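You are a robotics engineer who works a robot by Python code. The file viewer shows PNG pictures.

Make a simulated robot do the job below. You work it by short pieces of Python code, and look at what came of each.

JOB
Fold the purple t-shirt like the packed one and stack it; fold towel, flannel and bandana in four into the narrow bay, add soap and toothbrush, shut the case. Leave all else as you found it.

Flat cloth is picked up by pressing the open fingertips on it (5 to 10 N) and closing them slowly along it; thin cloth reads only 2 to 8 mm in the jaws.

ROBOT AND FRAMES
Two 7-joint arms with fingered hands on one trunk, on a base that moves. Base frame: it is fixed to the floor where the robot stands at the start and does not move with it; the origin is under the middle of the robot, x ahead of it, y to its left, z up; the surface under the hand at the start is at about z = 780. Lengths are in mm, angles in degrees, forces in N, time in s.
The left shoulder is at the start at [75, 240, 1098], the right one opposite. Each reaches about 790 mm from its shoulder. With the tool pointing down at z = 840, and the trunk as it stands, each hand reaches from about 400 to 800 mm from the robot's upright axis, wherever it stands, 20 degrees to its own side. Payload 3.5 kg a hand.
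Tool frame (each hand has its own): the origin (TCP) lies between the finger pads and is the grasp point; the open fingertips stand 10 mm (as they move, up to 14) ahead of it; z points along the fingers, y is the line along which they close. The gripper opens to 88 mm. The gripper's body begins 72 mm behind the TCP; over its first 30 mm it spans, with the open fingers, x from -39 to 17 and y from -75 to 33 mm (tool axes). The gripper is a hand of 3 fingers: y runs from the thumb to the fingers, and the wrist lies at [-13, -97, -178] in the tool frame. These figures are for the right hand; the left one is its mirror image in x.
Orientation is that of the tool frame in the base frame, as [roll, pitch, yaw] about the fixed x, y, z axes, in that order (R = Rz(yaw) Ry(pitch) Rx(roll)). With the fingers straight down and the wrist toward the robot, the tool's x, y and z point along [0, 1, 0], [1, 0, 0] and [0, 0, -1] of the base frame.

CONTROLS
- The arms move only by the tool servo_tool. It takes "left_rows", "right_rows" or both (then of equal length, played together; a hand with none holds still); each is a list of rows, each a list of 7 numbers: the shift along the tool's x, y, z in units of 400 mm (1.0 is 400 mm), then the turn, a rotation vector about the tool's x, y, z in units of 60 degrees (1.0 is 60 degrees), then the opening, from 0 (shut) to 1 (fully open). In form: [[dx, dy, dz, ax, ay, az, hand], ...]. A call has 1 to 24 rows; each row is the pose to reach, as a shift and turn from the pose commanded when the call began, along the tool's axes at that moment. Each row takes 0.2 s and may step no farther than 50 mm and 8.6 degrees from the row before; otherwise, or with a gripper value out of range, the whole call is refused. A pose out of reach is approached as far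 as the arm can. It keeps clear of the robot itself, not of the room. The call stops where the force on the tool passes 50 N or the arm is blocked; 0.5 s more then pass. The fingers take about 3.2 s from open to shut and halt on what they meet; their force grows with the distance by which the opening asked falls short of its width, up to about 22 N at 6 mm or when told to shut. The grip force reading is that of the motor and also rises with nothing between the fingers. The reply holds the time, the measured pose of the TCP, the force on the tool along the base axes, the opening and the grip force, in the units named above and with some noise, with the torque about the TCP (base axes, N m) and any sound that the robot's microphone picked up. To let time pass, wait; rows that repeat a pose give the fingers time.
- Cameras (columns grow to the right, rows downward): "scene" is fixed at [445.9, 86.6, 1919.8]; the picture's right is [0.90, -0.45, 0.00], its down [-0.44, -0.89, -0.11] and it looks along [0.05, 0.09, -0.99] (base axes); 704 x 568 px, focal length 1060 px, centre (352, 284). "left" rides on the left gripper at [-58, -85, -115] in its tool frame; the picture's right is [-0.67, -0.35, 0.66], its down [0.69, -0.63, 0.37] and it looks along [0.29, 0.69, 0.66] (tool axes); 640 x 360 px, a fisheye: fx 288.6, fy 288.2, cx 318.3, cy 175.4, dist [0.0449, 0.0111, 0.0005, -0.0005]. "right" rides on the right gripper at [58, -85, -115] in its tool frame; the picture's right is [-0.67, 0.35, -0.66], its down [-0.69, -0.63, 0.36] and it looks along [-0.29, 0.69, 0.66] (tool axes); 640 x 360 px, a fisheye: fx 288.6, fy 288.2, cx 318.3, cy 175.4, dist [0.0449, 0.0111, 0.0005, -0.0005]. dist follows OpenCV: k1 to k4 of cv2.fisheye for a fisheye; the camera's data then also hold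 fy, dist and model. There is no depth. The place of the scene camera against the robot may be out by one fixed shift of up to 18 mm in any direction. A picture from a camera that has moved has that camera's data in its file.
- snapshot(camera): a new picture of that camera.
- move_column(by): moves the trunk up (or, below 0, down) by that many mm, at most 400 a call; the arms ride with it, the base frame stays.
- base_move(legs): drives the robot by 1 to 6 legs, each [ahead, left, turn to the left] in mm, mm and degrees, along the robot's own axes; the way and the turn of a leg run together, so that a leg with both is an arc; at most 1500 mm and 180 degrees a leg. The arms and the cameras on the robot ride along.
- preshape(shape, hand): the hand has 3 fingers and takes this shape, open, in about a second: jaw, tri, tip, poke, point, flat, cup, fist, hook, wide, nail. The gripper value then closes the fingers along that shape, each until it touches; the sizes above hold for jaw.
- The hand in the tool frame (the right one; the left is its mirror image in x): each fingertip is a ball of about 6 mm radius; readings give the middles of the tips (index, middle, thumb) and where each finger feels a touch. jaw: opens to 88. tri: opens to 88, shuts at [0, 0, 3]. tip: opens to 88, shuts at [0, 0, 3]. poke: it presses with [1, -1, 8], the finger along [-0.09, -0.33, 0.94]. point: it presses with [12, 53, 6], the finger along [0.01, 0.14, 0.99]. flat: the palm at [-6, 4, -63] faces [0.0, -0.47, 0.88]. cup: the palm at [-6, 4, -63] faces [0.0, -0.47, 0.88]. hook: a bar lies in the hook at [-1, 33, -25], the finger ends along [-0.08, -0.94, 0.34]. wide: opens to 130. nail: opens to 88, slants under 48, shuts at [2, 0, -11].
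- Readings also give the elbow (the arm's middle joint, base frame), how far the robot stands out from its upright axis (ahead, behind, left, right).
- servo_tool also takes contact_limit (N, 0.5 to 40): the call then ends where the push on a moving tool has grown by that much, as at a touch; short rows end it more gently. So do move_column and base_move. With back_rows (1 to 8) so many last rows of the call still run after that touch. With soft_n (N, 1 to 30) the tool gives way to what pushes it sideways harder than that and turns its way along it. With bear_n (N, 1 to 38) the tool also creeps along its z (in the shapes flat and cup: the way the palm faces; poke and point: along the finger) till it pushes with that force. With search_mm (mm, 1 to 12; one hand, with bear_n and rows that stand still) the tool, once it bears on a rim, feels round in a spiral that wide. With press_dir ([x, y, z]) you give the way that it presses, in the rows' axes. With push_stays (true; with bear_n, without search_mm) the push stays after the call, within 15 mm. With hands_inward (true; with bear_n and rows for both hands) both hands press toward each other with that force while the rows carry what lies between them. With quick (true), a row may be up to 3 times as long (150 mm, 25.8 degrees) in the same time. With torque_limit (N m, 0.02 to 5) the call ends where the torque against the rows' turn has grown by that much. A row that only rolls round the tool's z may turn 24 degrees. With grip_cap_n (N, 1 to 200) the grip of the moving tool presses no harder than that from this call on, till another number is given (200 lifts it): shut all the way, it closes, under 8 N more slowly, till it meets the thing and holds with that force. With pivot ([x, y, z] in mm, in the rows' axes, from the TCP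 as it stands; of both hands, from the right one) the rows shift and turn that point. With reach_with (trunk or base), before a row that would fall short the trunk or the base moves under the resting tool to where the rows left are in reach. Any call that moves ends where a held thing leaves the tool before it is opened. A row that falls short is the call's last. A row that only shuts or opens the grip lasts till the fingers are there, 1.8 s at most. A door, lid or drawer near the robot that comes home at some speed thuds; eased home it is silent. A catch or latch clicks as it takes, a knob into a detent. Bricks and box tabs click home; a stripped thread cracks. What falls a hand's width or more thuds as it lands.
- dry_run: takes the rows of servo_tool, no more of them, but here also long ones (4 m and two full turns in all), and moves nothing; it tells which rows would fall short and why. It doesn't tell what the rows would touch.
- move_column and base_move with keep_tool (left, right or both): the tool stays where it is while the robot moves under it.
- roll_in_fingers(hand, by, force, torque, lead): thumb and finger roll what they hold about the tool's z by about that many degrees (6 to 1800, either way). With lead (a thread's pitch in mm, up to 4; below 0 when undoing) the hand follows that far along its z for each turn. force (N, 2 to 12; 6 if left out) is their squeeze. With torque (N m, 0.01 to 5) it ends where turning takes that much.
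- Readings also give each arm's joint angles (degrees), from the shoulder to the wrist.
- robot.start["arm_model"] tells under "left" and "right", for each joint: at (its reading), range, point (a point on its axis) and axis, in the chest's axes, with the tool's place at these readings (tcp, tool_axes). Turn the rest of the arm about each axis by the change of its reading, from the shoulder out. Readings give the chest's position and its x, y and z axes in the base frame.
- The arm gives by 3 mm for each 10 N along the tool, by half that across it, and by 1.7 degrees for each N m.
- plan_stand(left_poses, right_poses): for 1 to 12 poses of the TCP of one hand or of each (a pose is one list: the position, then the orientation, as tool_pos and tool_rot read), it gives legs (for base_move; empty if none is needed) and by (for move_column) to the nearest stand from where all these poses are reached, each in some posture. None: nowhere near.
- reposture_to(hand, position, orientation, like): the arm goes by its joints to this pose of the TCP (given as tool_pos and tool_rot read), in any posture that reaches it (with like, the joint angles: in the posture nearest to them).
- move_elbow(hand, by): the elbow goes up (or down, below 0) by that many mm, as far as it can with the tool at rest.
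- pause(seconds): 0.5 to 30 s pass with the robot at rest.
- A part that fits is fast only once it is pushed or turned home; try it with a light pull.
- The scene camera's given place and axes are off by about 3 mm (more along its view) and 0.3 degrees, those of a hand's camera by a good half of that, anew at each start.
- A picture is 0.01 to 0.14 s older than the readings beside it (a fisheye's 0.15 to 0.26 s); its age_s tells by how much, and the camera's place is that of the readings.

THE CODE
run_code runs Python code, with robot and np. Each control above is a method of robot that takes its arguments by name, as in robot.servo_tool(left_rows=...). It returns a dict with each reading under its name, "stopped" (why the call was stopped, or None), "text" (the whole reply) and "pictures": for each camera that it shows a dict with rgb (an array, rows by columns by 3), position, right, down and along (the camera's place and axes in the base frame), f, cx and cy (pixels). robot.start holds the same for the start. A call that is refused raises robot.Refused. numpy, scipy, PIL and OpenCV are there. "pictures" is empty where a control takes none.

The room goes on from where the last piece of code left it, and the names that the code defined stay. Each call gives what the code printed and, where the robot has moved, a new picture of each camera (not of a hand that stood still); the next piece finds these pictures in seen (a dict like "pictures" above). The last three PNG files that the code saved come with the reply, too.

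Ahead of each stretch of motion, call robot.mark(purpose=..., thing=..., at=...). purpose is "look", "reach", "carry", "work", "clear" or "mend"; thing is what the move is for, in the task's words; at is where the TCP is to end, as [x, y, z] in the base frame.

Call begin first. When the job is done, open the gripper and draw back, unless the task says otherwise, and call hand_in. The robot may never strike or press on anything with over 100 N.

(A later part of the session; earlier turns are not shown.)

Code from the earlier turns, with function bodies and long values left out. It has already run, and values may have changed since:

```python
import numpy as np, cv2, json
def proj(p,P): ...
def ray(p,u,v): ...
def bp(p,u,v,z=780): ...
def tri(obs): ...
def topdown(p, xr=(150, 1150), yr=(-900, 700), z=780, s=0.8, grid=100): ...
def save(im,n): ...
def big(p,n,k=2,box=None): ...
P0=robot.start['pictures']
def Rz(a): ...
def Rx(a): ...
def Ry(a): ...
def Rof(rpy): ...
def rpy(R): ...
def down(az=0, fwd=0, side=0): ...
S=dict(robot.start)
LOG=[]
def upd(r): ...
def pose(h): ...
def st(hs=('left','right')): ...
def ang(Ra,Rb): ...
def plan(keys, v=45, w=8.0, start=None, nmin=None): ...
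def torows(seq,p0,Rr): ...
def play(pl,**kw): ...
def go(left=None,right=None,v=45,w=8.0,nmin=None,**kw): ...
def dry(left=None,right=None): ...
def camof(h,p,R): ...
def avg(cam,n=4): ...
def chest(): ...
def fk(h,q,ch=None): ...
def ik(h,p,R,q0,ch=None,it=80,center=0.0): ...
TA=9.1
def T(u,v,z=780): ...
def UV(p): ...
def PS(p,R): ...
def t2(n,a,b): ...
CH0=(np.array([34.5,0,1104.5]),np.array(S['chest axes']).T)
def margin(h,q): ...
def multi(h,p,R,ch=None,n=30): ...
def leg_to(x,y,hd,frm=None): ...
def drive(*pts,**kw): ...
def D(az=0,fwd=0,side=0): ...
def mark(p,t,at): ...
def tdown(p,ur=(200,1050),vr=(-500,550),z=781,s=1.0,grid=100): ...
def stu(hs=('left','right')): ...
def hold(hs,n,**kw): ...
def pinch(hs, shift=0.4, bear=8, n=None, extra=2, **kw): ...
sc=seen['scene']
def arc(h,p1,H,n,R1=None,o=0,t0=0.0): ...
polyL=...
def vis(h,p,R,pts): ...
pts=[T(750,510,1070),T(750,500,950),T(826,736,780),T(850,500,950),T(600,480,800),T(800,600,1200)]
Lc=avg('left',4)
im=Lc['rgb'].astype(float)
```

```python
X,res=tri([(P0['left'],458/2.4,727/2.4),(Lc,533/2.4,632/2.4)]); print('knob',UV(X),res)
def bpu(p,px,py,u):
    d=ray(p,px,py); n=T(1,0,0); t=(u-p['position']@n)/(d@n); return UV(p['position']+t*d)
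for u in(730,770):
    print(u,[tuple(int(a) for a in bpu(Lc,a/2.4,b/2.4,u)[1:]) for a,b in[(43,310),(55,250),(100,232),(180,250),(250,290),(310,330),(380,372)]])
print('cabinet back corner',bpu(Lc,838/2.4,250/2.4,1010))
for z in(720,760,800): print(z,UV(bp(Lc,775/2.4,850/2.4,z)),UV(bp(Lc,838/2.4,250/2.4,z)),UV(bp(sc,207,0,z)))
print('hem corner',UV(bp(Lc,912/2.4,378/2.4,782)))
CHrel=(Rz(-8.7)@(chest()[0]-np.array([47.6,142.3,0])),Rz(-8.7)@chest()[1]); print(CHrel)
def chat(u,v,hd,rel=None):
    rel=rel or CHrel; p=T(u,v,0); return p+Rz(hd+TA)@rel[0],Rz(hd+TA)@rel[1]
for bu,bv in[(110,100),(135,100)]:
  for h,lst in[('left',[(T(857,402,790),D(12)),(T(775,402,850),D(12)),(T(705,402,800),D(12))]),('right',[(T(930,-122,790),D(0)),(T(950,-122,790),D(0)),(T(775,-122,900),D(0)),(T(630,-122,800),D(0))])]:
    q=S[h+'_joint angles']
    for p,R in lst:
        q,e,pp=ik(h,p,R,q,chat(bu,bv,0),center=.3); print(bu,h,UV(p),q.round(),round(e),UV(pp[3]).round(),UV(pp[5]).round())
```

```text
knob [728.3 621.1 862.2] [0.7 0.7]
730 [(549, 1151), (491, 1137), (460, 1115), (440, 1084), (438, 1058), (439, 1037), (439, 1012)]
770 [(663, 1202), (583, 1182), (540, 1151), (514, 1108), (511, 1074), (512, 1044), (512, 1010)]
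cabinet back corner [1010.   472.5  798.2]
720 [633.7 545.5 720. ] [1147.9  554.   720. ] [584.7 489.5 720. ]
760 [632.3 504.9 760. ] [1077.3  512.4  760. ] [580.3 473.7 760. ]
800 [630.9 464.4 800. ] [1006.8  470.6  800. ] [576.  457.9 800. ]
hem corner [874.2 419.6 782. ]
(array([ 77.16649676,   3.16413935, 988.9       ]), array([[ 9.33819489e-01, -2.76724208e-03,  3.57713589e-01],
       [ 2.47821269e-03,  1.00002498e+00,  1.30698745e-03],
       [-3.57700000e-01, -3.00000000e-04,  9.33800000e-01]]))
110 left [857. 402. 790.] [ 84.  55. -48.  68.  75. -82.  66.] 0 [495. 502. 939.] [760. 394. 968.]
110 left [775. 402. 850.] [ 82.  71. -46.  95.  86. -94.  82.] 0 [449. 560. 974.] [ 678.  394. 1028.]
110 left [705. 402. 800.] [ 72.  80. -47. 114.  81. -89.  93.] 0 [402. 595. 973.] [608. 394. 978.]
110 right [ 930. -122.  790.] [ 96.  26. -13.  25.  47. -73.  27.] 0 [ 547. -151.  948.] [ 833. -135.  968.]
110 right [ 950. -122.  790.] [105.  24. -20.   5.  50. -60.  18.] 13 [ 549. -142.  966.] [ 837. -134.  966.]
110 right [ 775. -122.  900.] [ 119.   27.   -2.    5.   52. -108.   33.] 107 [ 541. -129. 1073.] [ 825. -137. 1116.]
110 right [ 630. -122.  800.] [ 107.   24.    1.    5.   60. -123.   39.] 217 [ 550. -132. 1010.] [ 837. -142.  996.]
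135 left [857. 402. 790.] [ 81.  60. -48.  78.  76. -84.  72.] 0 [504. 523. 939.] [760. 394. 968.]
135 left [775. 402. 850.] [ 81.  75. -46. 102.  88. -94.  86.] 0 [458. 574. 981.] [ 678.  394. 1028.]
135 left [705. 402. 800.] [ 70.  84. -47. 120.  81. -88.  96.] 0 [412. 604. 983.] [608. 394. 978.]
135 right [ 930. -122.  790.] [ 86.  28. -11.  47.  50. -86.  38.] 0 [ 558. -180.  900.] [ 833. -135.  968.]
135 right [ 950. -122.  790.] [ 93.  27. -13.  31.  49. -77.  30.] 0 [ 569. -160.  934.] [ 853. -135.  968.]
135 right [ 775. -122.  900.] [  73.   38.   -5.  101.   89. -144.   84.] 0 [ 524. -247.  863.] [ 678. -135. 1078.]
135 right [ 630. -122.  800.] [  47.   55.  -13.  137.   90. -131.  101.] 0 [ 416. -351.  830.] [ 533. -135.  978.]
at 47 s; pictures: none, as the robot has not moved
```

```python
def track(h,seq,q,ch,center=0):
    out=[]
    for p,R,o in seq:
        q,e,pp=ik(h,p,R,q,ch,center=center); out.append((q,e,pp))
    return out
ch=chat(-67,135.8,0.4,CH0)
q0=[62.1,95.9,-21.2,133.5,115.3,-97.0,84.4]; p0,Rr,_,_=fk('right',q0,ch)
pl=plan({'right':[(T(340,-128,900),D(-10),.6),(T(331,-128,830),D(-10),.41)]},v=10,start={'right':(p0,Rr,1)})
for c in(0,.1): t=track('right',pl['right'],q0,ch,c); print(t[-1][0].round(),UV(t[-1][2][3]))
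print('actual [12 28 -3 142 60 -131 80]')
q0=[13,28,-4,138,58,-127,78]; p0,Rr,_,_=fk('right',q0,ch)
pl=plan({'right':[(T(500,-128,900),D(-10),.6),(T(652,-128,811),D(-10),.41)]},v=10,start={'right':(p0,Rr,1)})
for c in(0,.1): t=track('right',pl['right'],q0,ch,c); print(t[-1][0].round(),UV(t[-1][2][3]))
print('actual [62 27 -14 57 42 -81 48]')
```

```text
[  12.   22.   -0.  141.   59. -134.   75.] [  44.9 -212.4  817. ]
[  12.   22.   -0.  141.   59. -133.   76.] [  45.  -214.6  817.9]
actual [12 28 -3 142 60 -131 80]
[ 61.  27. -14.  57.  42. -81.  49.] [ 274.5 -178.2  953.1]
[ 66.  37. -37.  57.  56. -74.  58.] [ 280.6 -210.9  986.6]
actual [62 27 -14 57 42 -81 48]
at 47 s; pictures: none, as the robot has not moved
```

```python
def swivel(h,q,dz,ch=None):
    q=np.array(q,float); p,R,pp,ax=fk(h,q,ch); z1=pp[3][2]+dz
    for i in range(200):
        _,_,pp,ax=fk(h,q,ch); J=np.r_[np.cross(ax,p-pp).T,200*ax.T]; n=np.linalg.svd(J)[2][-1]
        dzq=np.array([np.cross(ax[j],pp[3]-pp[j])[2] if j<3 else 0 for j in range(7)])@n
        if abs(pp[3][2]-z1)<4 or abs(dzq)<1: break
        q,_,_=ik(h,p,R,q+n*np.sign(dzq*(z1-pp[3][2]))*1.5,ch)
    return q
def sim(h,keys,q=None,ch=None,show=True,v=15):
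    q=S[h+'_joint angles'] if q is None else q
    for kk in keys:
        p0,Rr,_,_=fk(h,q,ch); pl=plan({h:[kk]},v=v,w=4,start={h:(p0,Rr,1)}); t=track(h,pl[h],q,ch); q=t[-1][0]
        if show: print(' ',h,UV(kk[0]).round(),'q',q.round(),'err',round(max(a[1] for a in t)),'elb',UV(t[-1][2][3]).round(),'minz',round(min(a[2][3][2] for a in t)),'wr',UV(t[-1][2][5]).round())
    return q
ch=chat(135,110,0)
for dz in(0,100,150):
    print(dz); q=swivel('right',S['right_joint angles'],dz); print(q.round())
    sim('right',[(T(928,-120,790),D(0)),(T(775,-120,895),D(0)),(T(640,-120,803),D(0)),(T(600,-120,803),D(0))],q,ch)
sim('left',[(T(853,403,790),D(10)),(T(775,403,850),D(10)),(T(705,403,800),D(10)),(T(650,403,800),D(10))],None,ch)
```

```text
0
[  79.   31.    2.   80.   62. -129.   66.]
  right [ 928. -120.  790.] q [ 85.  29. -10.  48.  50. -87.  37.] err 0 elb [ 556. -174.  896.] minz 876 wr [ 831. -133.  968.]
  right [ 775. -120.  895.] q [  72.   29.    3.  101.   85. -152.   81.] err 0 elb [ 524. -205.  841.] minz 840 wr [ 678. -133. 1073.]
  right [ 640. -120.  803.] q [  45.   34.    0.  134.   97. -157.  101.] err 0 elb [ 419. -264.  758.] minz 758 wr [ 543. -133.  981.]
  right [ 600. -120.  803.] q [  42.   40.   -1.  141.  107. -161.  112.] err 6 elb [ 405. -294.  769.] minz 762 wr [ 512. -134.  983.]
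100
[  90.   59.  -42.   81.   86. -102.   77.]
  right [ 928. -120.  790.] q [ 91.  41. -44.  48.  73. -76.  45.] err 0 elb [ 557. -212.  937.] minz 937 wr [ 831. -133.  968.]
  right [ 775. -120.  895.] q [  85.   67.  -40.  102.   94. -104.   81.] err 0 elb [ 492. -329.  975.] minz 935 wr [ 678. -133. 1072.]
  right [ 640. -120.  803.] q [ 64.  81. -39. 136.  84. -97. 100.] err 0 elb [ 414. -389.  963.] minz 963 wr [ 543. -133.  981.]
  right [ 600. -120.  803.] q [  42.   40.   -1.  141.  107. -161.  112.] err 6 elb [ 405. -294.  769.] minz 769 wr [ 512. -134.  983.]
150
[102.  66. -64.  81.  92. -89.  77.]
  right [ 928. -120.  790.] q [ 97.  45. -63.  49.  84. -68.  47.] err 0 elb [ 558. -221.  966.] minz 966 wr [ 831. -133.  968.]
  right [ 775. -120.  895.] q [100.  75. -62. 102.  96. -89.  80.] err 0 elb [ 480. -338. 1032.] minz 970 wr [ 678. -133. 1072.]
  right [ 640. -120.  803.] q [ 86.  89. -65. 136.  79. -84. 102.] err 0 elb [ 415. -387. 1023.] minz 1023 wr [ 543. -133.  981.]
  right [ 600. -120.  803.] q [  42.   40.   -1.  141.  107. -161.  112.] err 6 elb [ 405. -294.  769.] minz 769 wr [ 512. -134.  983.]
  left [853. 403. 790.] q [ 81.  60. -48.  79.  77. -84.  71.] err 0 elb [504. 534. 939.] minz 939 wr [755. 399. 968.]
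  left [775. 403. 850.] q [ 81.  74. -46. 102.  88. -95.  85.] err 0 elb [461. 582. 978.] minz 943 wr [ 677.  398. 1028.]
  left [705. 403. 800.] q [ 69.  83. -46. 120.  81. -89.  95.] err 0 elb [416. 612. 978.] minz 977 wr [607. 399. 978.]
  left [650. 403. 800.] q [ 65.  91. -44. 132.  81. -87. 102.] err 0 elb [ 381.  628. 1002.] minz 983 wr [552. 398. 978.]
at 47 s; pictures: none, as the robot has not moved
```

```python
mark('reach','the purple t-shirt (far hem corner and sleeve)',T(926,-120,825))
upd(robot.move_elbow(hand='right',by=100))
r=drive((133,112,0))
if not r['stopped']:
    go(left=[(T(835,395,865),D(12),.34),(T(850,401,825),D(10),.34)],right=[(T(912,-124,860),D(-3),.4),(T(926,-120,825),D(0),.4)],v=[35,20])
stu()
Ls=avg('left',3); Rs=avg('right',3)
save(tdown(Ls,(720,980),(250,530),z=782,s=3,grid=50),'a.png'); save(tdown(Rs,(780,1050),(-300,50),z=782,s=2.5,grid=50),'b.png')
```

```text
base uv [128.7 114.5] 0.0 None
t 52.5 stopped None
  left uvz [851.2 400.2 824.4] az 9.9 z [-0.  0. -1.] F [-0.6, -0.7, 0.6] w 28.9 g 0.0 q [ 84  61 -45  81  80 -90  72] elb [503. 535. 951.]
  right uvz [ 926.9 -120.1  824.4] az -0.3 z [-0. -0. -1.] F [0.9, -0.5, 1.1] w 35.4 g 0.1 q [ 94  43 -44  50  76 -81  47] elb [ 553. -213.  957.]
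at 53 s; pictures: scene, right, left, a.png, b.png
```

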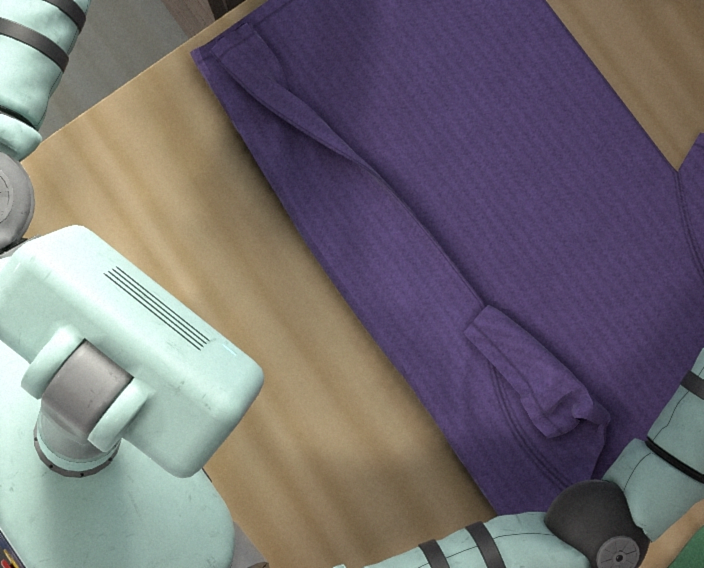

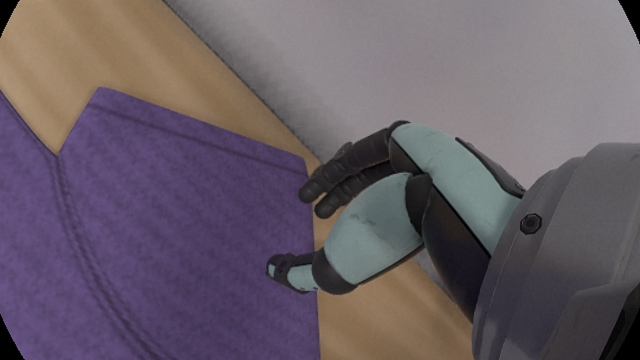

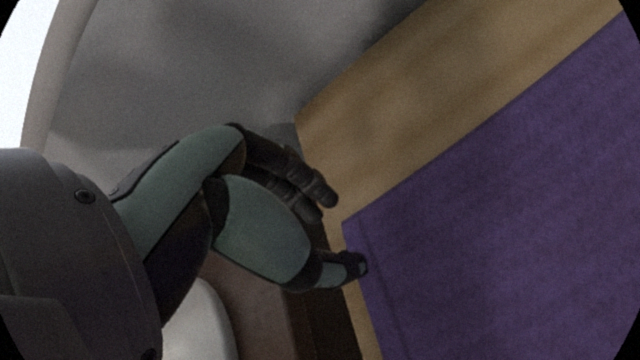

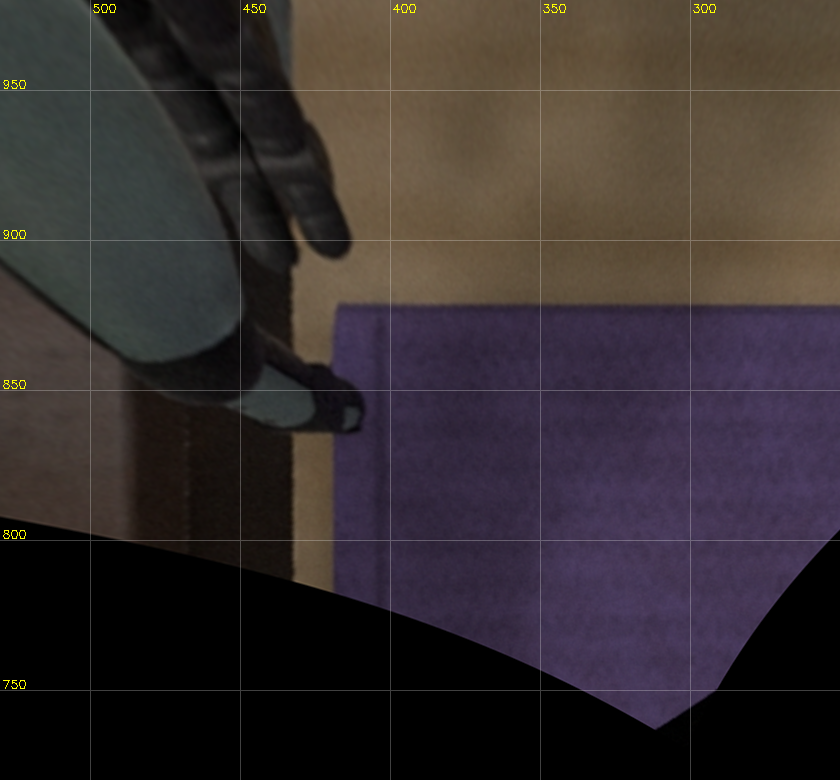

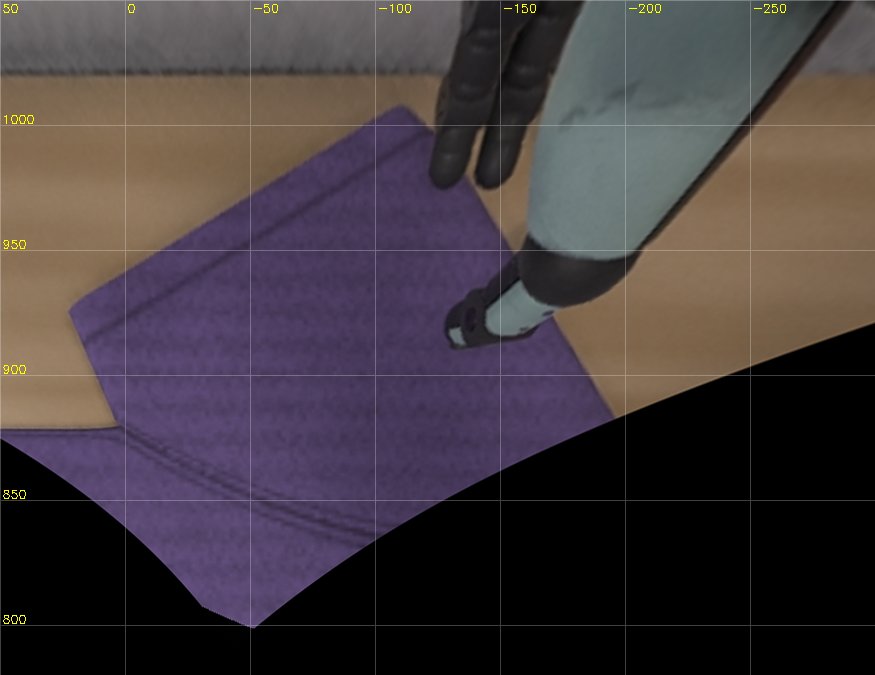

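```python
go(left=[(T(849,400,800),None,None),(T(849,400,792),None,None)],right=[(T(929,-121,800),None,None),(T(929,-121,792),None,None)],v=[14,8])
mark('work','the purple t-shirt (pinch the far side)',T(915,-121,791))
hold(['left','right'],4,bear_n=8); stu()
pinch(['left','right'],shift=-0.35); stu()
pl_,pr_=UV(pose('left')[0]),UV(pose('right')[0])
go(left=[(T(pl_[0]-8,pl_[1],810),None,0)],right=[(T(pr_[0]-10,pr_[1],822),None,0)],v=12); stu()
```

```text
t 54.8 stopped None
  left uvz [848.7 400.2 791.4] az 9.9 z [ 0.  0. -1.] F [0.0, -2.9, 7.6] w 30.3 g 0.1 q [ 80  60 -46  81  76 -86  72] elb [499. 536. 935.]
  right uvz [ 928.8 -120.3  791.6] az -0.2 z [ 0. -0. -1.] F [2.4, -0.4, 7.7] w 35.4 g 0.0 q [ 92  41 -44  48  74 -76  45] elb [ 553. -210.  941.]
t 57.4 stopped None
  left uvz [838.4 398.3 790.7] az 9.9 z [ 0.  0. -1.] F [-0.5, -1.5, 8.3] w 6.8 g 21.8 q [ 79  61 -46  85  76 -87  74] elb [493. 543. 934.]
  right uvz [ 915.4 -120.8  790.3] az -0.3 z [ 0. -0. -1.] F [1.3, 0.6, 8.5] w 4.8 g 22.2 q [ 89  44 -44  55  74 -78  49] elb [ 545. -226.  934.]
t 59.3 stopped None
  left uvz [830.9 398.5 806.3] az 9.9 z [-0.  0. -1.] F [-0.6, -3.4, 2.6] w 1.7 g 22.5 q [ 80  63 -45  88  79 -90  76] elb [490. 548. 943.]
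  right uvz [ 906.2 -120.5  818.2] az -0.3 z [-0. -0. -1.] F [1.8, 1.2, -0.6] w 1.0 g 21.7 q [ 90  46 -43  60  76 -84  53] elb [ 542. -238.  944.]
at 59 s; pictures: scene, right, left
```

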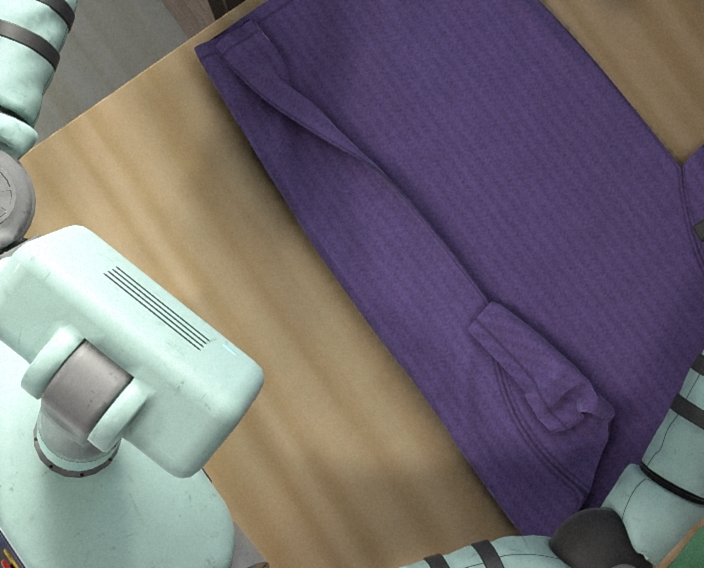

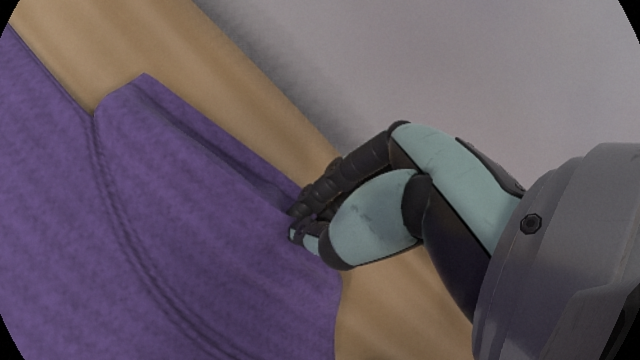

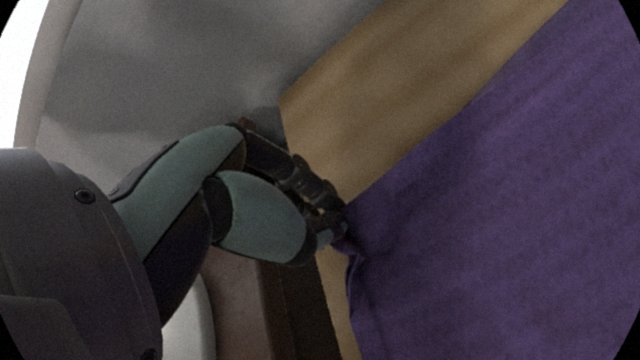

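```python
pl={'left':arc('left',T(724,399,801),42,18,t0=.35),'right':arc('right',T(650,-121,809),92,18,t0=.35)}
mark('work','the purple t-shirt (fold the far side in)',T(650,-121,809))
play(pl); stu()
save(tdown(avg('scene',2)),'a.png')
```

```text
t 63.9 stopped None
  left uvz [723.6 398.8 800.9] az 9.9 z [-0.  0. -1.] F [-2.2, -0.8, 2.4] w 1.4 g 21.1 q [ 70  78 -43 116  82 -93  93] elb [427. 605. 962.]
  right uvz [ 650.5 -122.6  808.4] az -0.3 z [-0. -0. -1.] F [1.2, 0.1, 1.4] w 1.0 g 21.6 q [ 66  82 -39 133  85 -96  98] elb [ 411. -386.  969.]
at 64 s; pictures: scene, right, left, a.png
```

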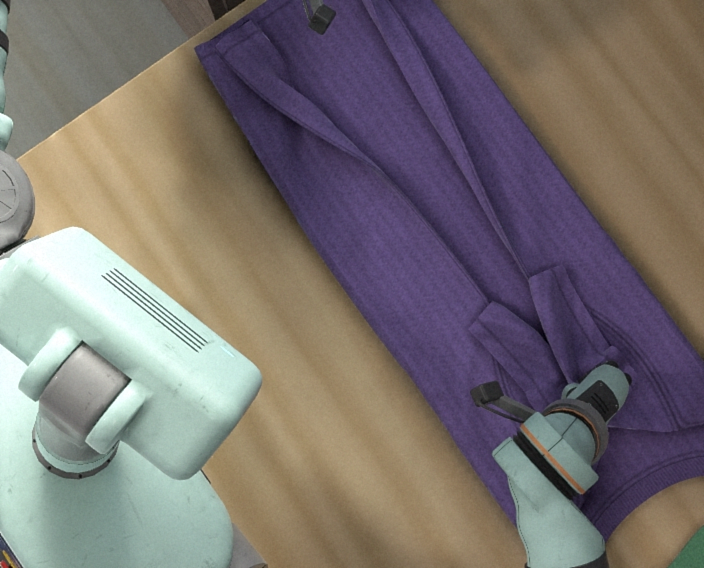

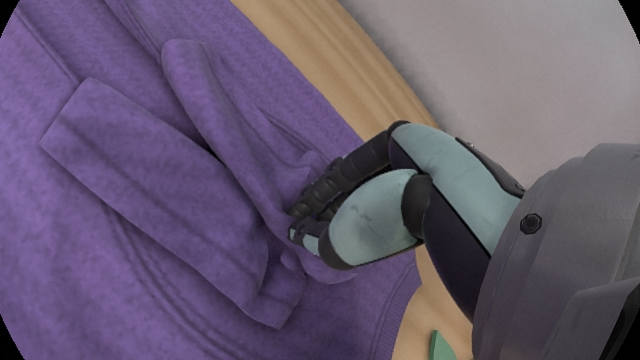

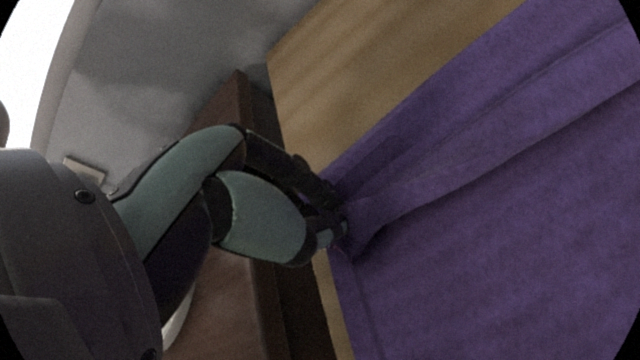

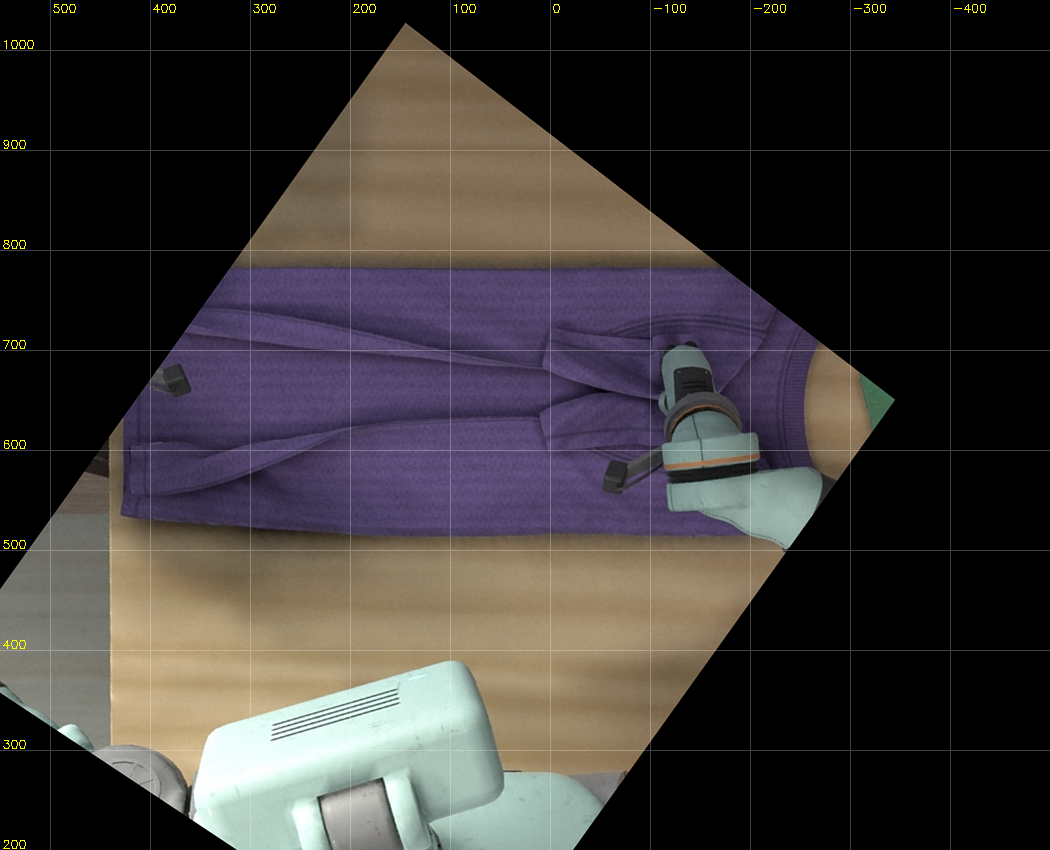

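```python
mark('clear','the purple t-shirt',T(668,399,850))
go(left=[(T(714,399,797),None,.25),(T(672,399,797),None,.25),(T(662,395,825),None,.3),(T(655,385,870),None,.4)],
   right=[(T(650,-122,805),None,.25),(T(650,-122,825),None,.3),(T(655,-115,860),None,.35),(T(665,-100,900),None,.4)],v=[10,11,20,25],nmin=[4,4,2,2])
stu()
save(tdown(avg('scene',2)),'a.png')
save(tdown(avg('left',3),(480,880),(150,500),z=784,s=2.4,grid=50),'b.png')
```

```text
t 66.8 stopped None
  left uvz [654.6 385.  870.2] az 9.9 z [-0.  0. -1.] F [-0.3, -0.6, 1.1] w 33.3 g 0.0 q [  76   89  -40  131   98 -102  104] elb [ 398.  620. 1016.]
  right uvz [664.3 -99.4 900.3] az -0.3 z [-0. -0. -1.] F [1.0, -0.5, 0.5] w 34.3 g 0.0 q [  86   79  -41  127  104 -109  102] elb [ 445. -363. 1008.]
at 67 s; pictures: scene, right, left, a.png, b.png
```

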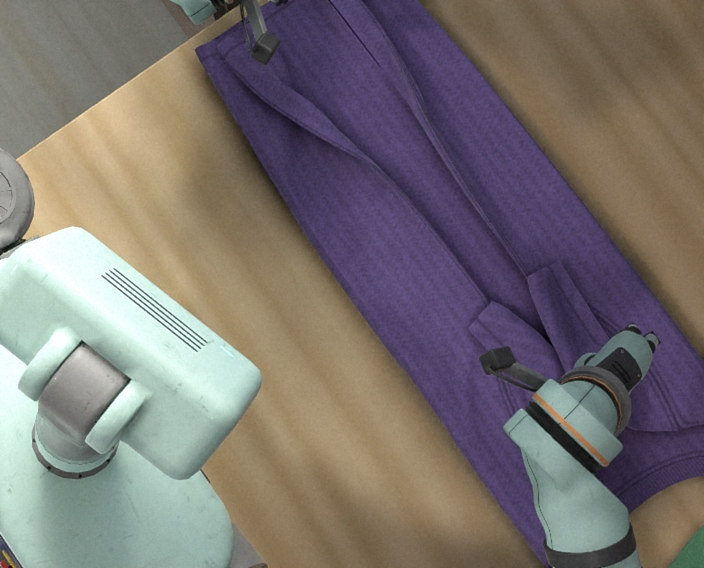

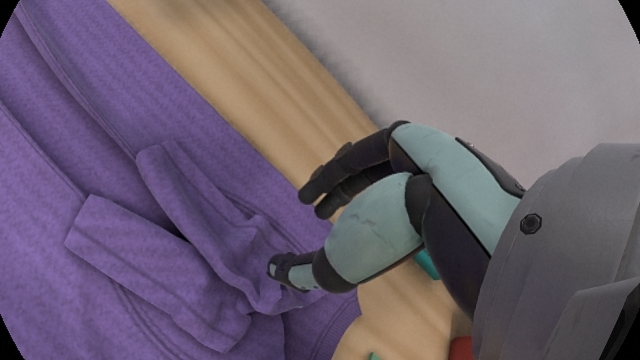

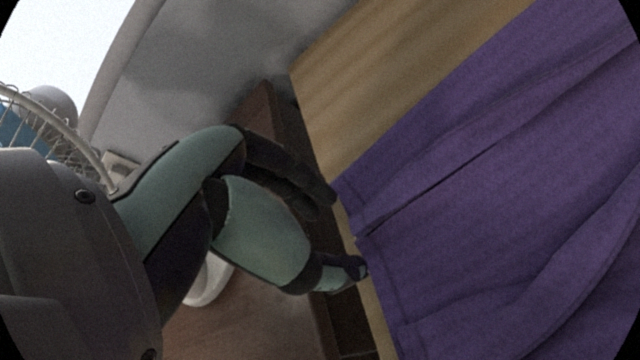

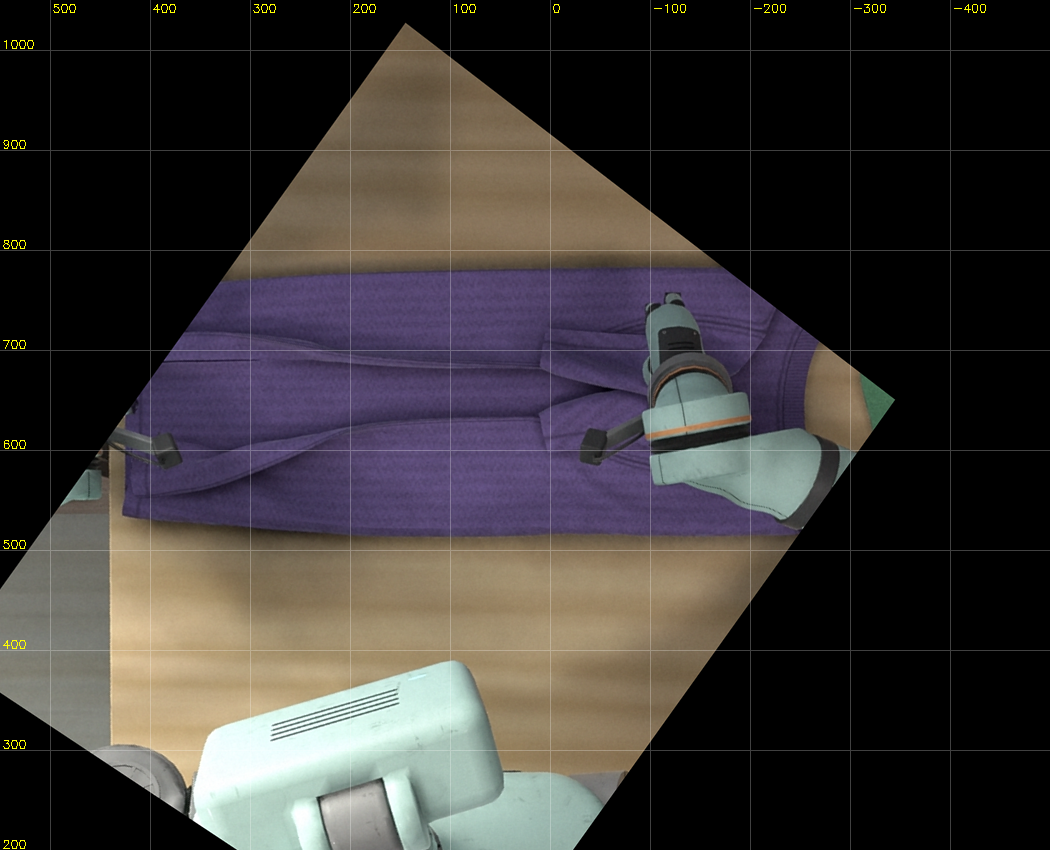

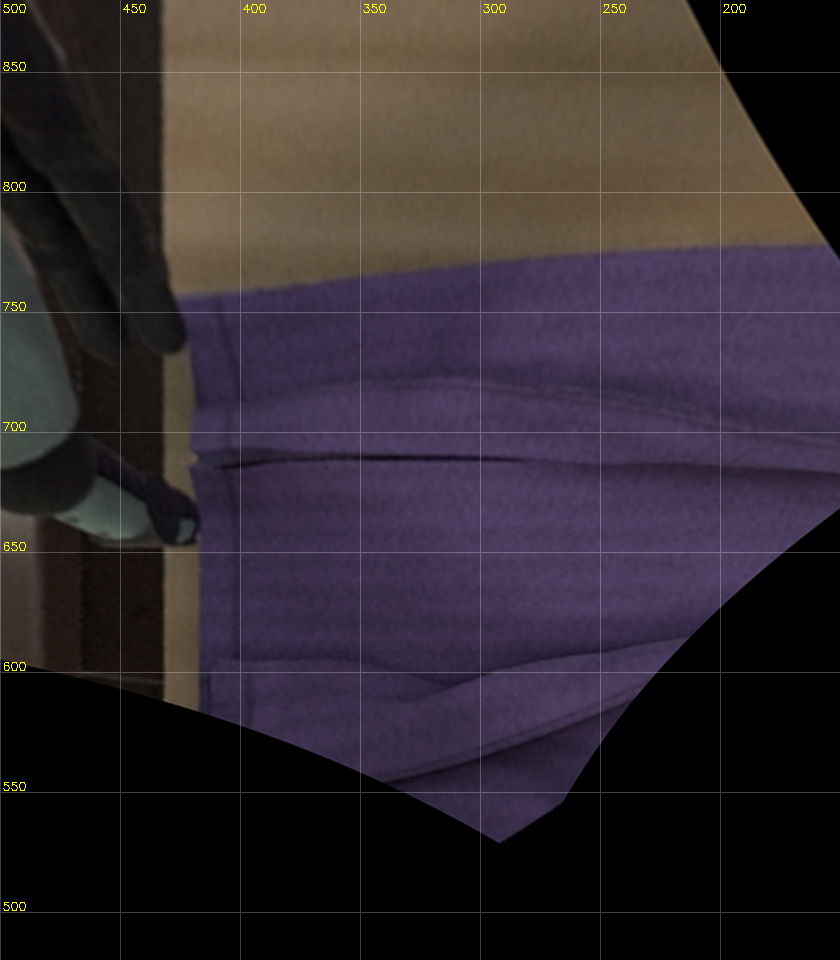

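```python
c=camof('left',T(408.9,388.2,791.7),D(-68)); print('left leg foot',UV(bp(c,542,280,0)))
for u,v,hd in[(130,150,0),(130,190,0),(100,200,10)]:
    pass
def PSq(l,r):
    x=robot.plan_stand(left_poses=[PS(*a) for a in l],right_poses=[PS(*a) for a in r]); print(x['text'].replace('\n',' '))
PSq([(T(555,400,792),D(-60))],[(T(737,400,792),D(70))])
PSq([(T(555,400,792),D(-60)),(T(540,-240,810),D(-60))],[(T(737,400,792),D(70)),(T(755,-240,810),D(70))])
for (bu,bv,hd) in[(125,114,15),(120,110,25)]:
  ch=chat(bu,bv,hd); print(bu,bv,hd)
  sim('left',[(T(560,398,900),D(-60)),(T(555,398,792),D(-60)),(T(548,80,1090),D(-60)),(T(540,-240,810),D(-60,15))],None,ch)
  sim('right',[(T(737,398,900),D(70)),(T(737,398,792),D(70)),(T(745,80,1090),D(70)),(T(755,-240,810),D(70))],None,ch)
```

```text
left leg foot [305.3 396.6   0. ]
legs: [[0.0, 0.0, 30.0]] by: 0.0
legs: None by: None
125 114 15
  left [560. 398. 900.] q [ 76.  72. -29. 116. 131. -92.  13.] err 0 elb [317. 654. 965.] minz 965 wr [ 522.  488. 1078.]
  left [555. 398. 792.] q [ 59.  67. -29. 119. 115. -83.   5.] err 0 elb [292. 652. 900.] minz 901 wr [517. 488. 970.]
  left [ 548.   80. 1090.] q [132.  29. -49.  89. 130. -99.  54.] err 0 elb [ 466.  419. 1130.] minz 905 wr [ 510.  170. 1268.]
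  left [ 540. -240.  810.] q [133. -20. -87.  53.  78. -36.  62.] err 37 elb [ 419.  176. 1058.] minz 985 wr [495. -84. 963.]
  right [737. 398. 900.] q [107.  15. -41.  52.  92. -89.  24.] err 0 elb [588.  64. 982.] minz 959 wr [ 716.  303. 1078.]
  right [737. 398. 792.] q [ 96.  14. -45.  55.  83. -78.  19.] err 0 elb [584.  52. 919.] minz 919 wr [716. 302. 970.]
  right [ 745.   80. 1090.] q [ 109.   63.  -32.   78.  141. -122.   34.] err 0 elb [ 595. -172. 1064.] minz 919 wr [ 724.  -16. 1268.]
  right [ 755. -240.  810.] q [  31.   75.   15.   76.  137. -110.  -23.] err 0 elb [ 458. -335.  906.] minz 906 wr [ 734. -335.  988.]
120 110 25
  left [560. 398. 900.] q [ 86.  53. -36. 105. 128. -99.  13.] err 0 elb [310. 631. 948.] minz 948 wr [ 522.  488. 1078.]
  left [555. 398. 792.] q [ 71.  50. -36. 108. 114. -92.   5.] err 0 elb [284. 626. 875.] minz 875 wr [517. 488. 970.]
  left [ 548.   80. 1090.] q [ 134.   15.  -46.   76.  128. -100.   44.] err 0 elb [ 421.  402. 1123.] minz 881 wr [ 510.  170. 1268.]
  left [ 540. -240.  810.] q [ 150.  -20. -100.   58.   86.  -15.   64.] err 88 elb [ 404.  228. 1045.] minz 1011 wr [501. -33. 976.]
  right [737. 398. 900.] q [ 99.  32. -40.  70.  94. -95.  34.] err 0 elb [628.  54. 962.] minz 956 wr [ 716.  303. 1078.]
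  right [737. 398. 792.] q [ 87.  30. -42.  72.  83. -83.  29.] err 0 elb [619.  41. 899.] minz 899 wr [716. 302. 970.]
  right [ 745.   80. 1090.] q [ 101.   80.  -28.   85.  146. -122.   36.] err 0 elb [ 605. -176. 1061.] minz 902 wr [ 724.  -16. 1268.]
  right [ 755. -240.  810.] q [  11.   70.   43.   77.  137. -121.  -19.] err 0 elb [ 466. -309.  885.] minz 885 wr [ 734. -335.  988.]
at 67 s; pictures: scene
```

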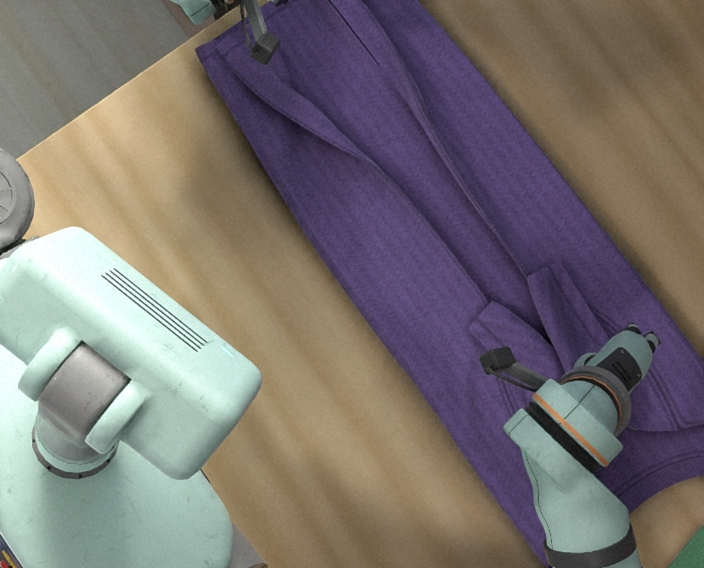

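```python
chA=chat(112,100,18); chB=chat(112,-110,18)
ql=sim('left',[(T(558,392,860),D(-70)),(T(555,386,795),D(-70)),(T(552,170,995),D(-70))],None,chA)
qr=sim('right',[(T(737,370,870),D(70)),(T(737,386,795),D(70)),(T(742,170,995),D(70))],None,chA)
ql=sim('left',[(T(548,-208,815),D(-70)),(T(548,-208,880),D(-70))],ql,chB)
qr=sim('right',[(T(748,-208,815),D(70)),(T(748,-208,880),D(70))],qr,chB)
```

```text
left [558. 392. 860.] q [ 76.  63. -33. 108. 132. -95.  -1.] err 0 elb [309. 630. 935.] minz 935 wr [ 537.  487. 1038.]
  left [555. 386. 795.] q [ 68.  60. -34. 109. 123. -90.  -6.] err 0 elb [298. 625. 895.] minz 895 wr [534. 481. 973.]
  left [552. 170. 995.] q [112.  38. -47. 102. 129. -95.  33.] err 0 elb [ 436.  502. 1041.] minz 900 wr [ 530.  265. 1173.]
  right [737. 370. 870.] q [100.  22. -41.  60.  91. -89.  25.] err 0 elb [595.  31. 955.] minz 944 wr [ 716.  275. 1048.]
  right [737. 386. 795.] q [ 95.  18. -43.  56.  84. -79.  19.] err 0 elb [584.  41. 918.] minz 918 wr [716. 290. 973.]
  right [742. 170. 995.] q [  98.   54.  -33.   85.  121. -109.   34.] err 0 elb [ 612. -132. 1004.] minz 919 wr [ 721.   74. 1173.]
  left [ 548. -208.  815.] q [102.   9. -63.  93.  92. -79.  37.] err 0 elb [467. 162. 935.] minz 935 wr [ 526. -113.  993.]
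  left [ 548. -208.  880.] q [109.  10. -58.  92. 101. -83.  39.] err 0 elb [472. 159. 980.] minz 944 wr [ 526. -113. 1058.]
  right [ 748. -208.  815.] q [ 52.  69. -11. 101. 115. -92.   7.] err 0 elb [ 527. -486.  895.] minz 895 wr [ 727. -303.  993.]
  right [ 748. -208.  880.] q [ 61.  73. -13.  99. 124. -98.  12.] err 0 elb [ 540. -484.  934.] minz 903 wr [ 727. -304. 1058.]
at 67 s; pictures: none, as the robot has not moved
```

```python
chB=chat(112,-80,18)
ql=sim('left',[(T(558,392,860),D(-70)),(T(555,386,795),D(-70)),(T(552,160,1000),D(-70))],None,chA,show=False)
ql=sim('left',[(T(548,-208,815),D(-70)),(T(548,-208,880),D(-70))],ql,chB)
for dz in(0,40,70):
    print(dz); q=swivel('right',S['right_joint angles'],dz)
    qr=sim('right',[(T(737,370,870),D(70)),(T(737,386,795),D(70)),(T(742,160,1000),D(70))],q,chA)
    qr=sim('right',[(T(748,-208,815),D(70)),(T(748,-208,880),D(70))],qr,chB)
```

```text
left [ 548. -208.  815.] q [104.   4. -64.  87.  91. -77.  37.] err 0 elb [467. 164. 942.] minz 942 wr [ 526. -113.  993.]
  left [ 548. -208.  880.] q [112.   5. -59.  86. 100. -82.  38.] err 0 elb [471. 160. 985.] minz 950 wr [ 526. -113. 1058.]
0
  right [737. 370. 870.] q [100.  22. -41.  60.  91. -89.  25.] err 0 elb [595.  31. 955.] minz 944 wr [ 716.  275. 1048.]
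  right [737. 386. 795.] q [ 95.  18. -43.  56.  84. -79.  19.] err 0 elb [584.  41. 918.] minz 918 wr [716. 290. 973.]
  right [ 742.  160. 1000.] q [  98.   56.  -32.   86.  123. -109.   34.] err 0 elb [ 610. -139. 1007.] minz 919 wr [ 721.   64. 1178.]
  right [ 748. -208.  815.] q [ 47.  71.  -7. 100. 119. -92.   3.] err 0 elb [ 514. -471.  898.] minz 898 wr [ 727. -303.  993.]
  right [ 748. -208.  880.] q [ 56.  76.  -8.  98. 127. -98.   8.] err 0 elb [ 526. -470.  937.] minz 906 wr [ 727. -304. 1058.]
40
  right [737. 370. 870.] q [104.  26. -52.  61.  98. -81.  25.] err 0 elb [601.  21. 978.] minz 977 wr [ 716.  275. 1048.]
  right [737. 386. 795.] q [ 99.  21. -54.  56.  91. -72.  20.] err 0 elb [592.  33. 940.] minz 940 wr [716. 290. 973.]
  right [ 742.  160. 1000.] q [104.  61. -44.  86. 126. -99.  29.] err 0 elb [ 604. -156. 1035.] minz 942 wr [ 721.   64. 1178.]
  right [ 748. -208.  815.] q [ 55.  85. -26. 100. 124. -73.  -6.] err 0 elb [ 510. -490.  966.] minz 966 wr [ 727. -303.  993.]
  right [ 748. -208.  880.] q [ 63.  88. -26.  99. 131. -81.  -1.] err 0 elb [ 514. -486.  992.] minz 972 wr [ 726. -304. 1058.]
70
  right [737. 370. 870.] q [109.  29. -64.  61. 105. -73.  23.] err 0 elb [ 603.   14. 1005.] minz 1005 wr [ 716.  275. 1048.]
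  right [737. 386. 795.] q [104.  24. -66.  57.  98. -65.  19.] err 0 elb [597.  29. 965.] minz 965 wr [716. 290. 973.]
  right [ 742.  160. 1000.] q [111.  66. -57.  87. 129. -90.  24.] err 0 elb [ 594. -168. 1065.] minz 970 wr [ 721.   64. 1178.]
  right [ 748. -208.  815.] q [ 71.  93. -50. 101. 130. -61. -14.] err 0 elb [ 508. -489. 1013.] minz 1013 wr [ 727. -303.  993.]
  right [ 748. -208.  880.] q [ 78.  95. -48. 100. 136. -71.  -8.] err 0 elb [ 507. -487. 1032.] minz 1017 wr [ 726. -304. 1058.]
at 67 s; pictures: none, as the robot has not moved
```

```python
mark('reach','the purple t-shirt (hem corners)',T(737,386,835))
r=drive((110,98,18))
if not r['stopped']:
    upd(robot.move_elbow(hand='right',by=55))
    go(left=[(T(530,440,880),D(-35),.45),(T(555,386,835),D(-70),.45)],right=[(T(725,290,890),D(55),.45),(T(737,386,835),D(70),.45)],v=[45,30])
stu()
Ls=avg('left',3); Rs=avg('right',3)
save(tdown(Ls,(480,780),(200,480),z=786,s=3,grid=50),'a.png'); save(tdown(Rs,(550,850),(200,480),z=786,s=3,grid=50),'b.png')
```

```text
base uv [105.4  95.1] 18.2 None
t 73.0 stopped None
  left uvz [555.  386.6 834.9] az -70.2 z [ 0.   -0.01 -1.  ] F [-1.0, -1.9, 1.7] w 38.1 g 0.1 q [ 73  63 -34 110 129 -92  -2] elb [301. 629. 924.]
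  right uvz [737.7 386.9 834.7] az 70.0 z [-0.  0. -1.] F [1.2, 0.3, 0.4] w 38.8 g 0.0 q [105  25 -59  58  98 -73  23] elb [598.  28. 974.]
at 73 s; pictures: scene, right, left, a.png, b.png
```

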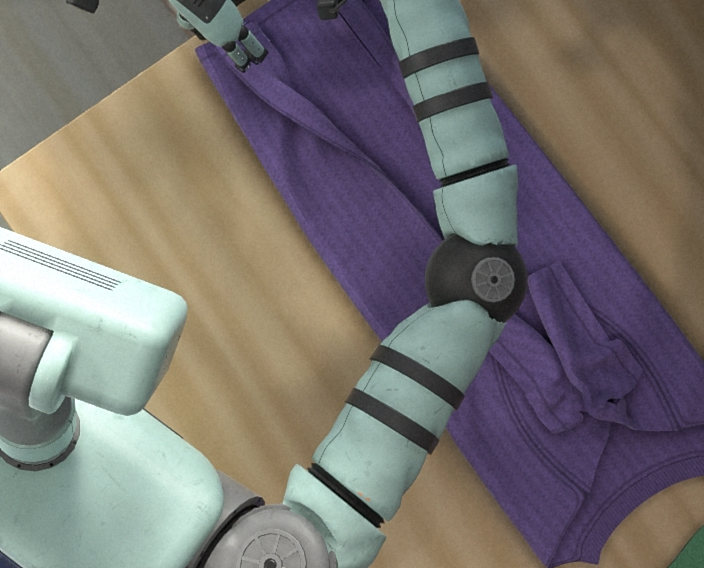

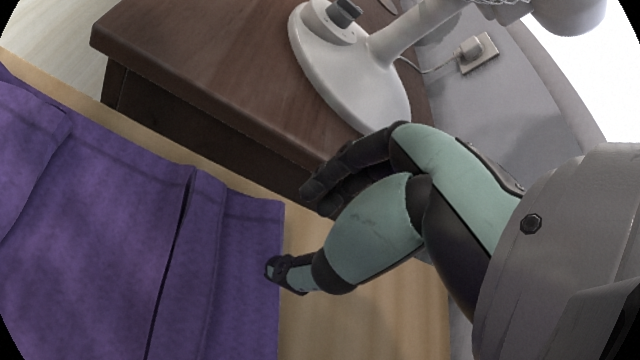

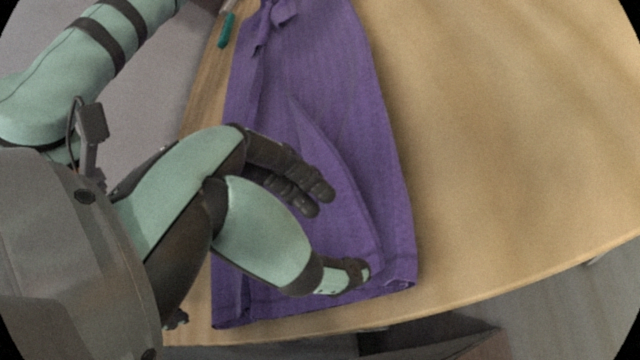

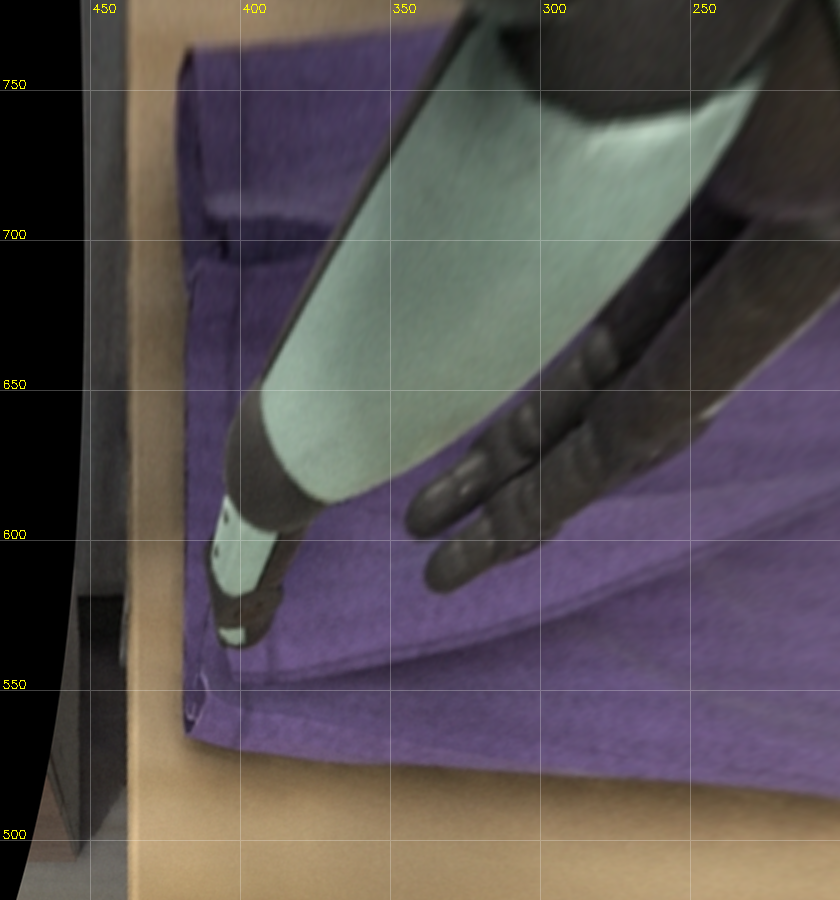

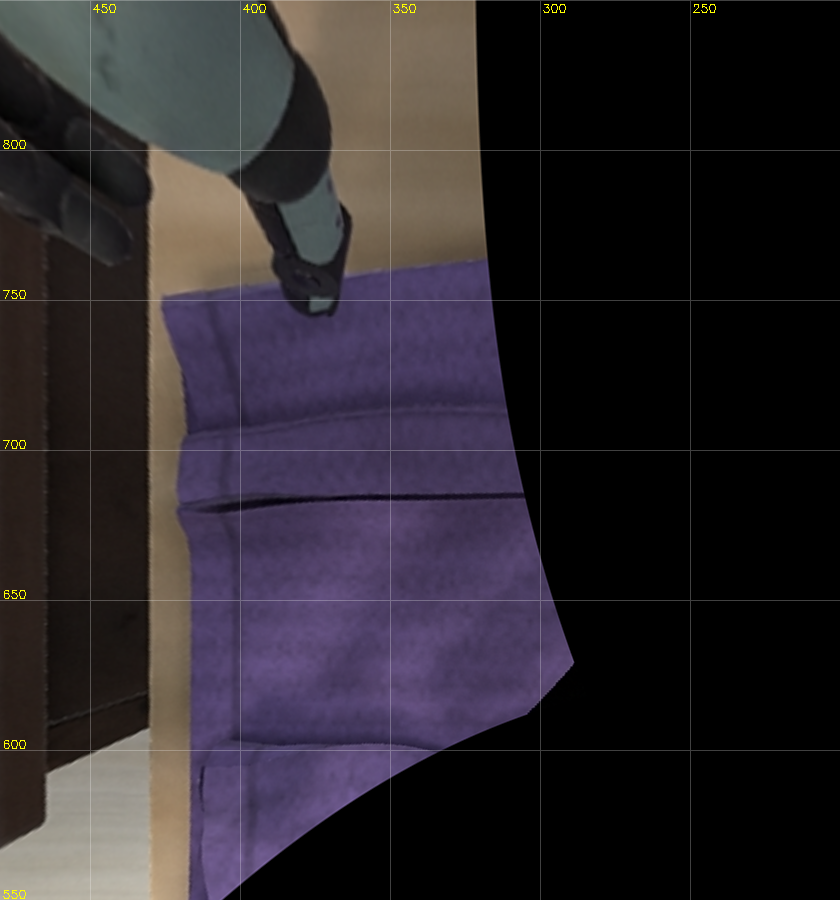

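```python
go(left=[(T(551,384,806),D(-73),None),(T(551,384,796),None,None)],right=[(T(732,386,806),D(73),None),(T(732,386,795),None,None)],v=[15,7])
mark('work','the purple t-shirt (pinch the hem)',T(730,372,793))
hold(['left','right'],6,bear_n=9); stu()
pinch(['left','right'],shift={'left':.35,'right':-.35},bear=9); stu()
pl_,pr_=UV(pose('left')[0]),UV(pose('right')[0])
go(left=[(T(pl_[0],pl_[1]-25,830),None,0)],right=[(T(pr_[0]+2,pr_[1]-25,830),None,0)],v=14); stu()
```

```text
t 75.7 stopped None
  left uvz [550.5 383.7 794.7] az -72.5 z [ 0.  0. -1.] F [-0.2, -0.1, 8.7] w 40.1 g 0.0 q [ 68  61 -35 110 125 -90  -7] elb [296. 626. 899.]
  right uvz [730.8 385.2 793.1] az 72.6 z [-0.    0.01 -1.  ] F [3.8, 0.9, 9.6] w 39.8 g 0.1 q [100  24 -59  59  95 -70  19] elb [597.  24. 948.]
t 78.4 stopped None
  left uvz [553.9 370.7 793.5] az -72.6 z [ 0.  0. -1.] F [-2.5, -1.2, 10.7] w 8.8 g 21.5 q [ 70  59 -36 110 123 -90  -6] elb [306. 619. 897.]
  right uvz [725.6 372.4 792.8] az 73.2 z [ 0. -0. -1.] F [2.7, 3.4, 9.9] w 6.5 g 22.0 q [ 99  27 -59  64  95 -70  20] elb [602.   8. 945.]
t 79.9 stopped None
  left uvz [554.8 345.7 827.1] az -72.5 z [-0.  0. -1.] F [-0.9, -0.9, 0.5] w 8.2 g 22.0 q [ 76  58 -38 112 125 -91   1] elb [325. 614. 918.]
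  right uvz [729.3 346.8 826. ] az 73.2 z [ 0.   -0.01 -1.  ] F [0.7, 1.1, 0.0] w 2.7 g 21.9 q [100  32 -58  71  98 -75  24] elb [610. -18. 962.]
at 80 s; pictures: scene, right, left
```

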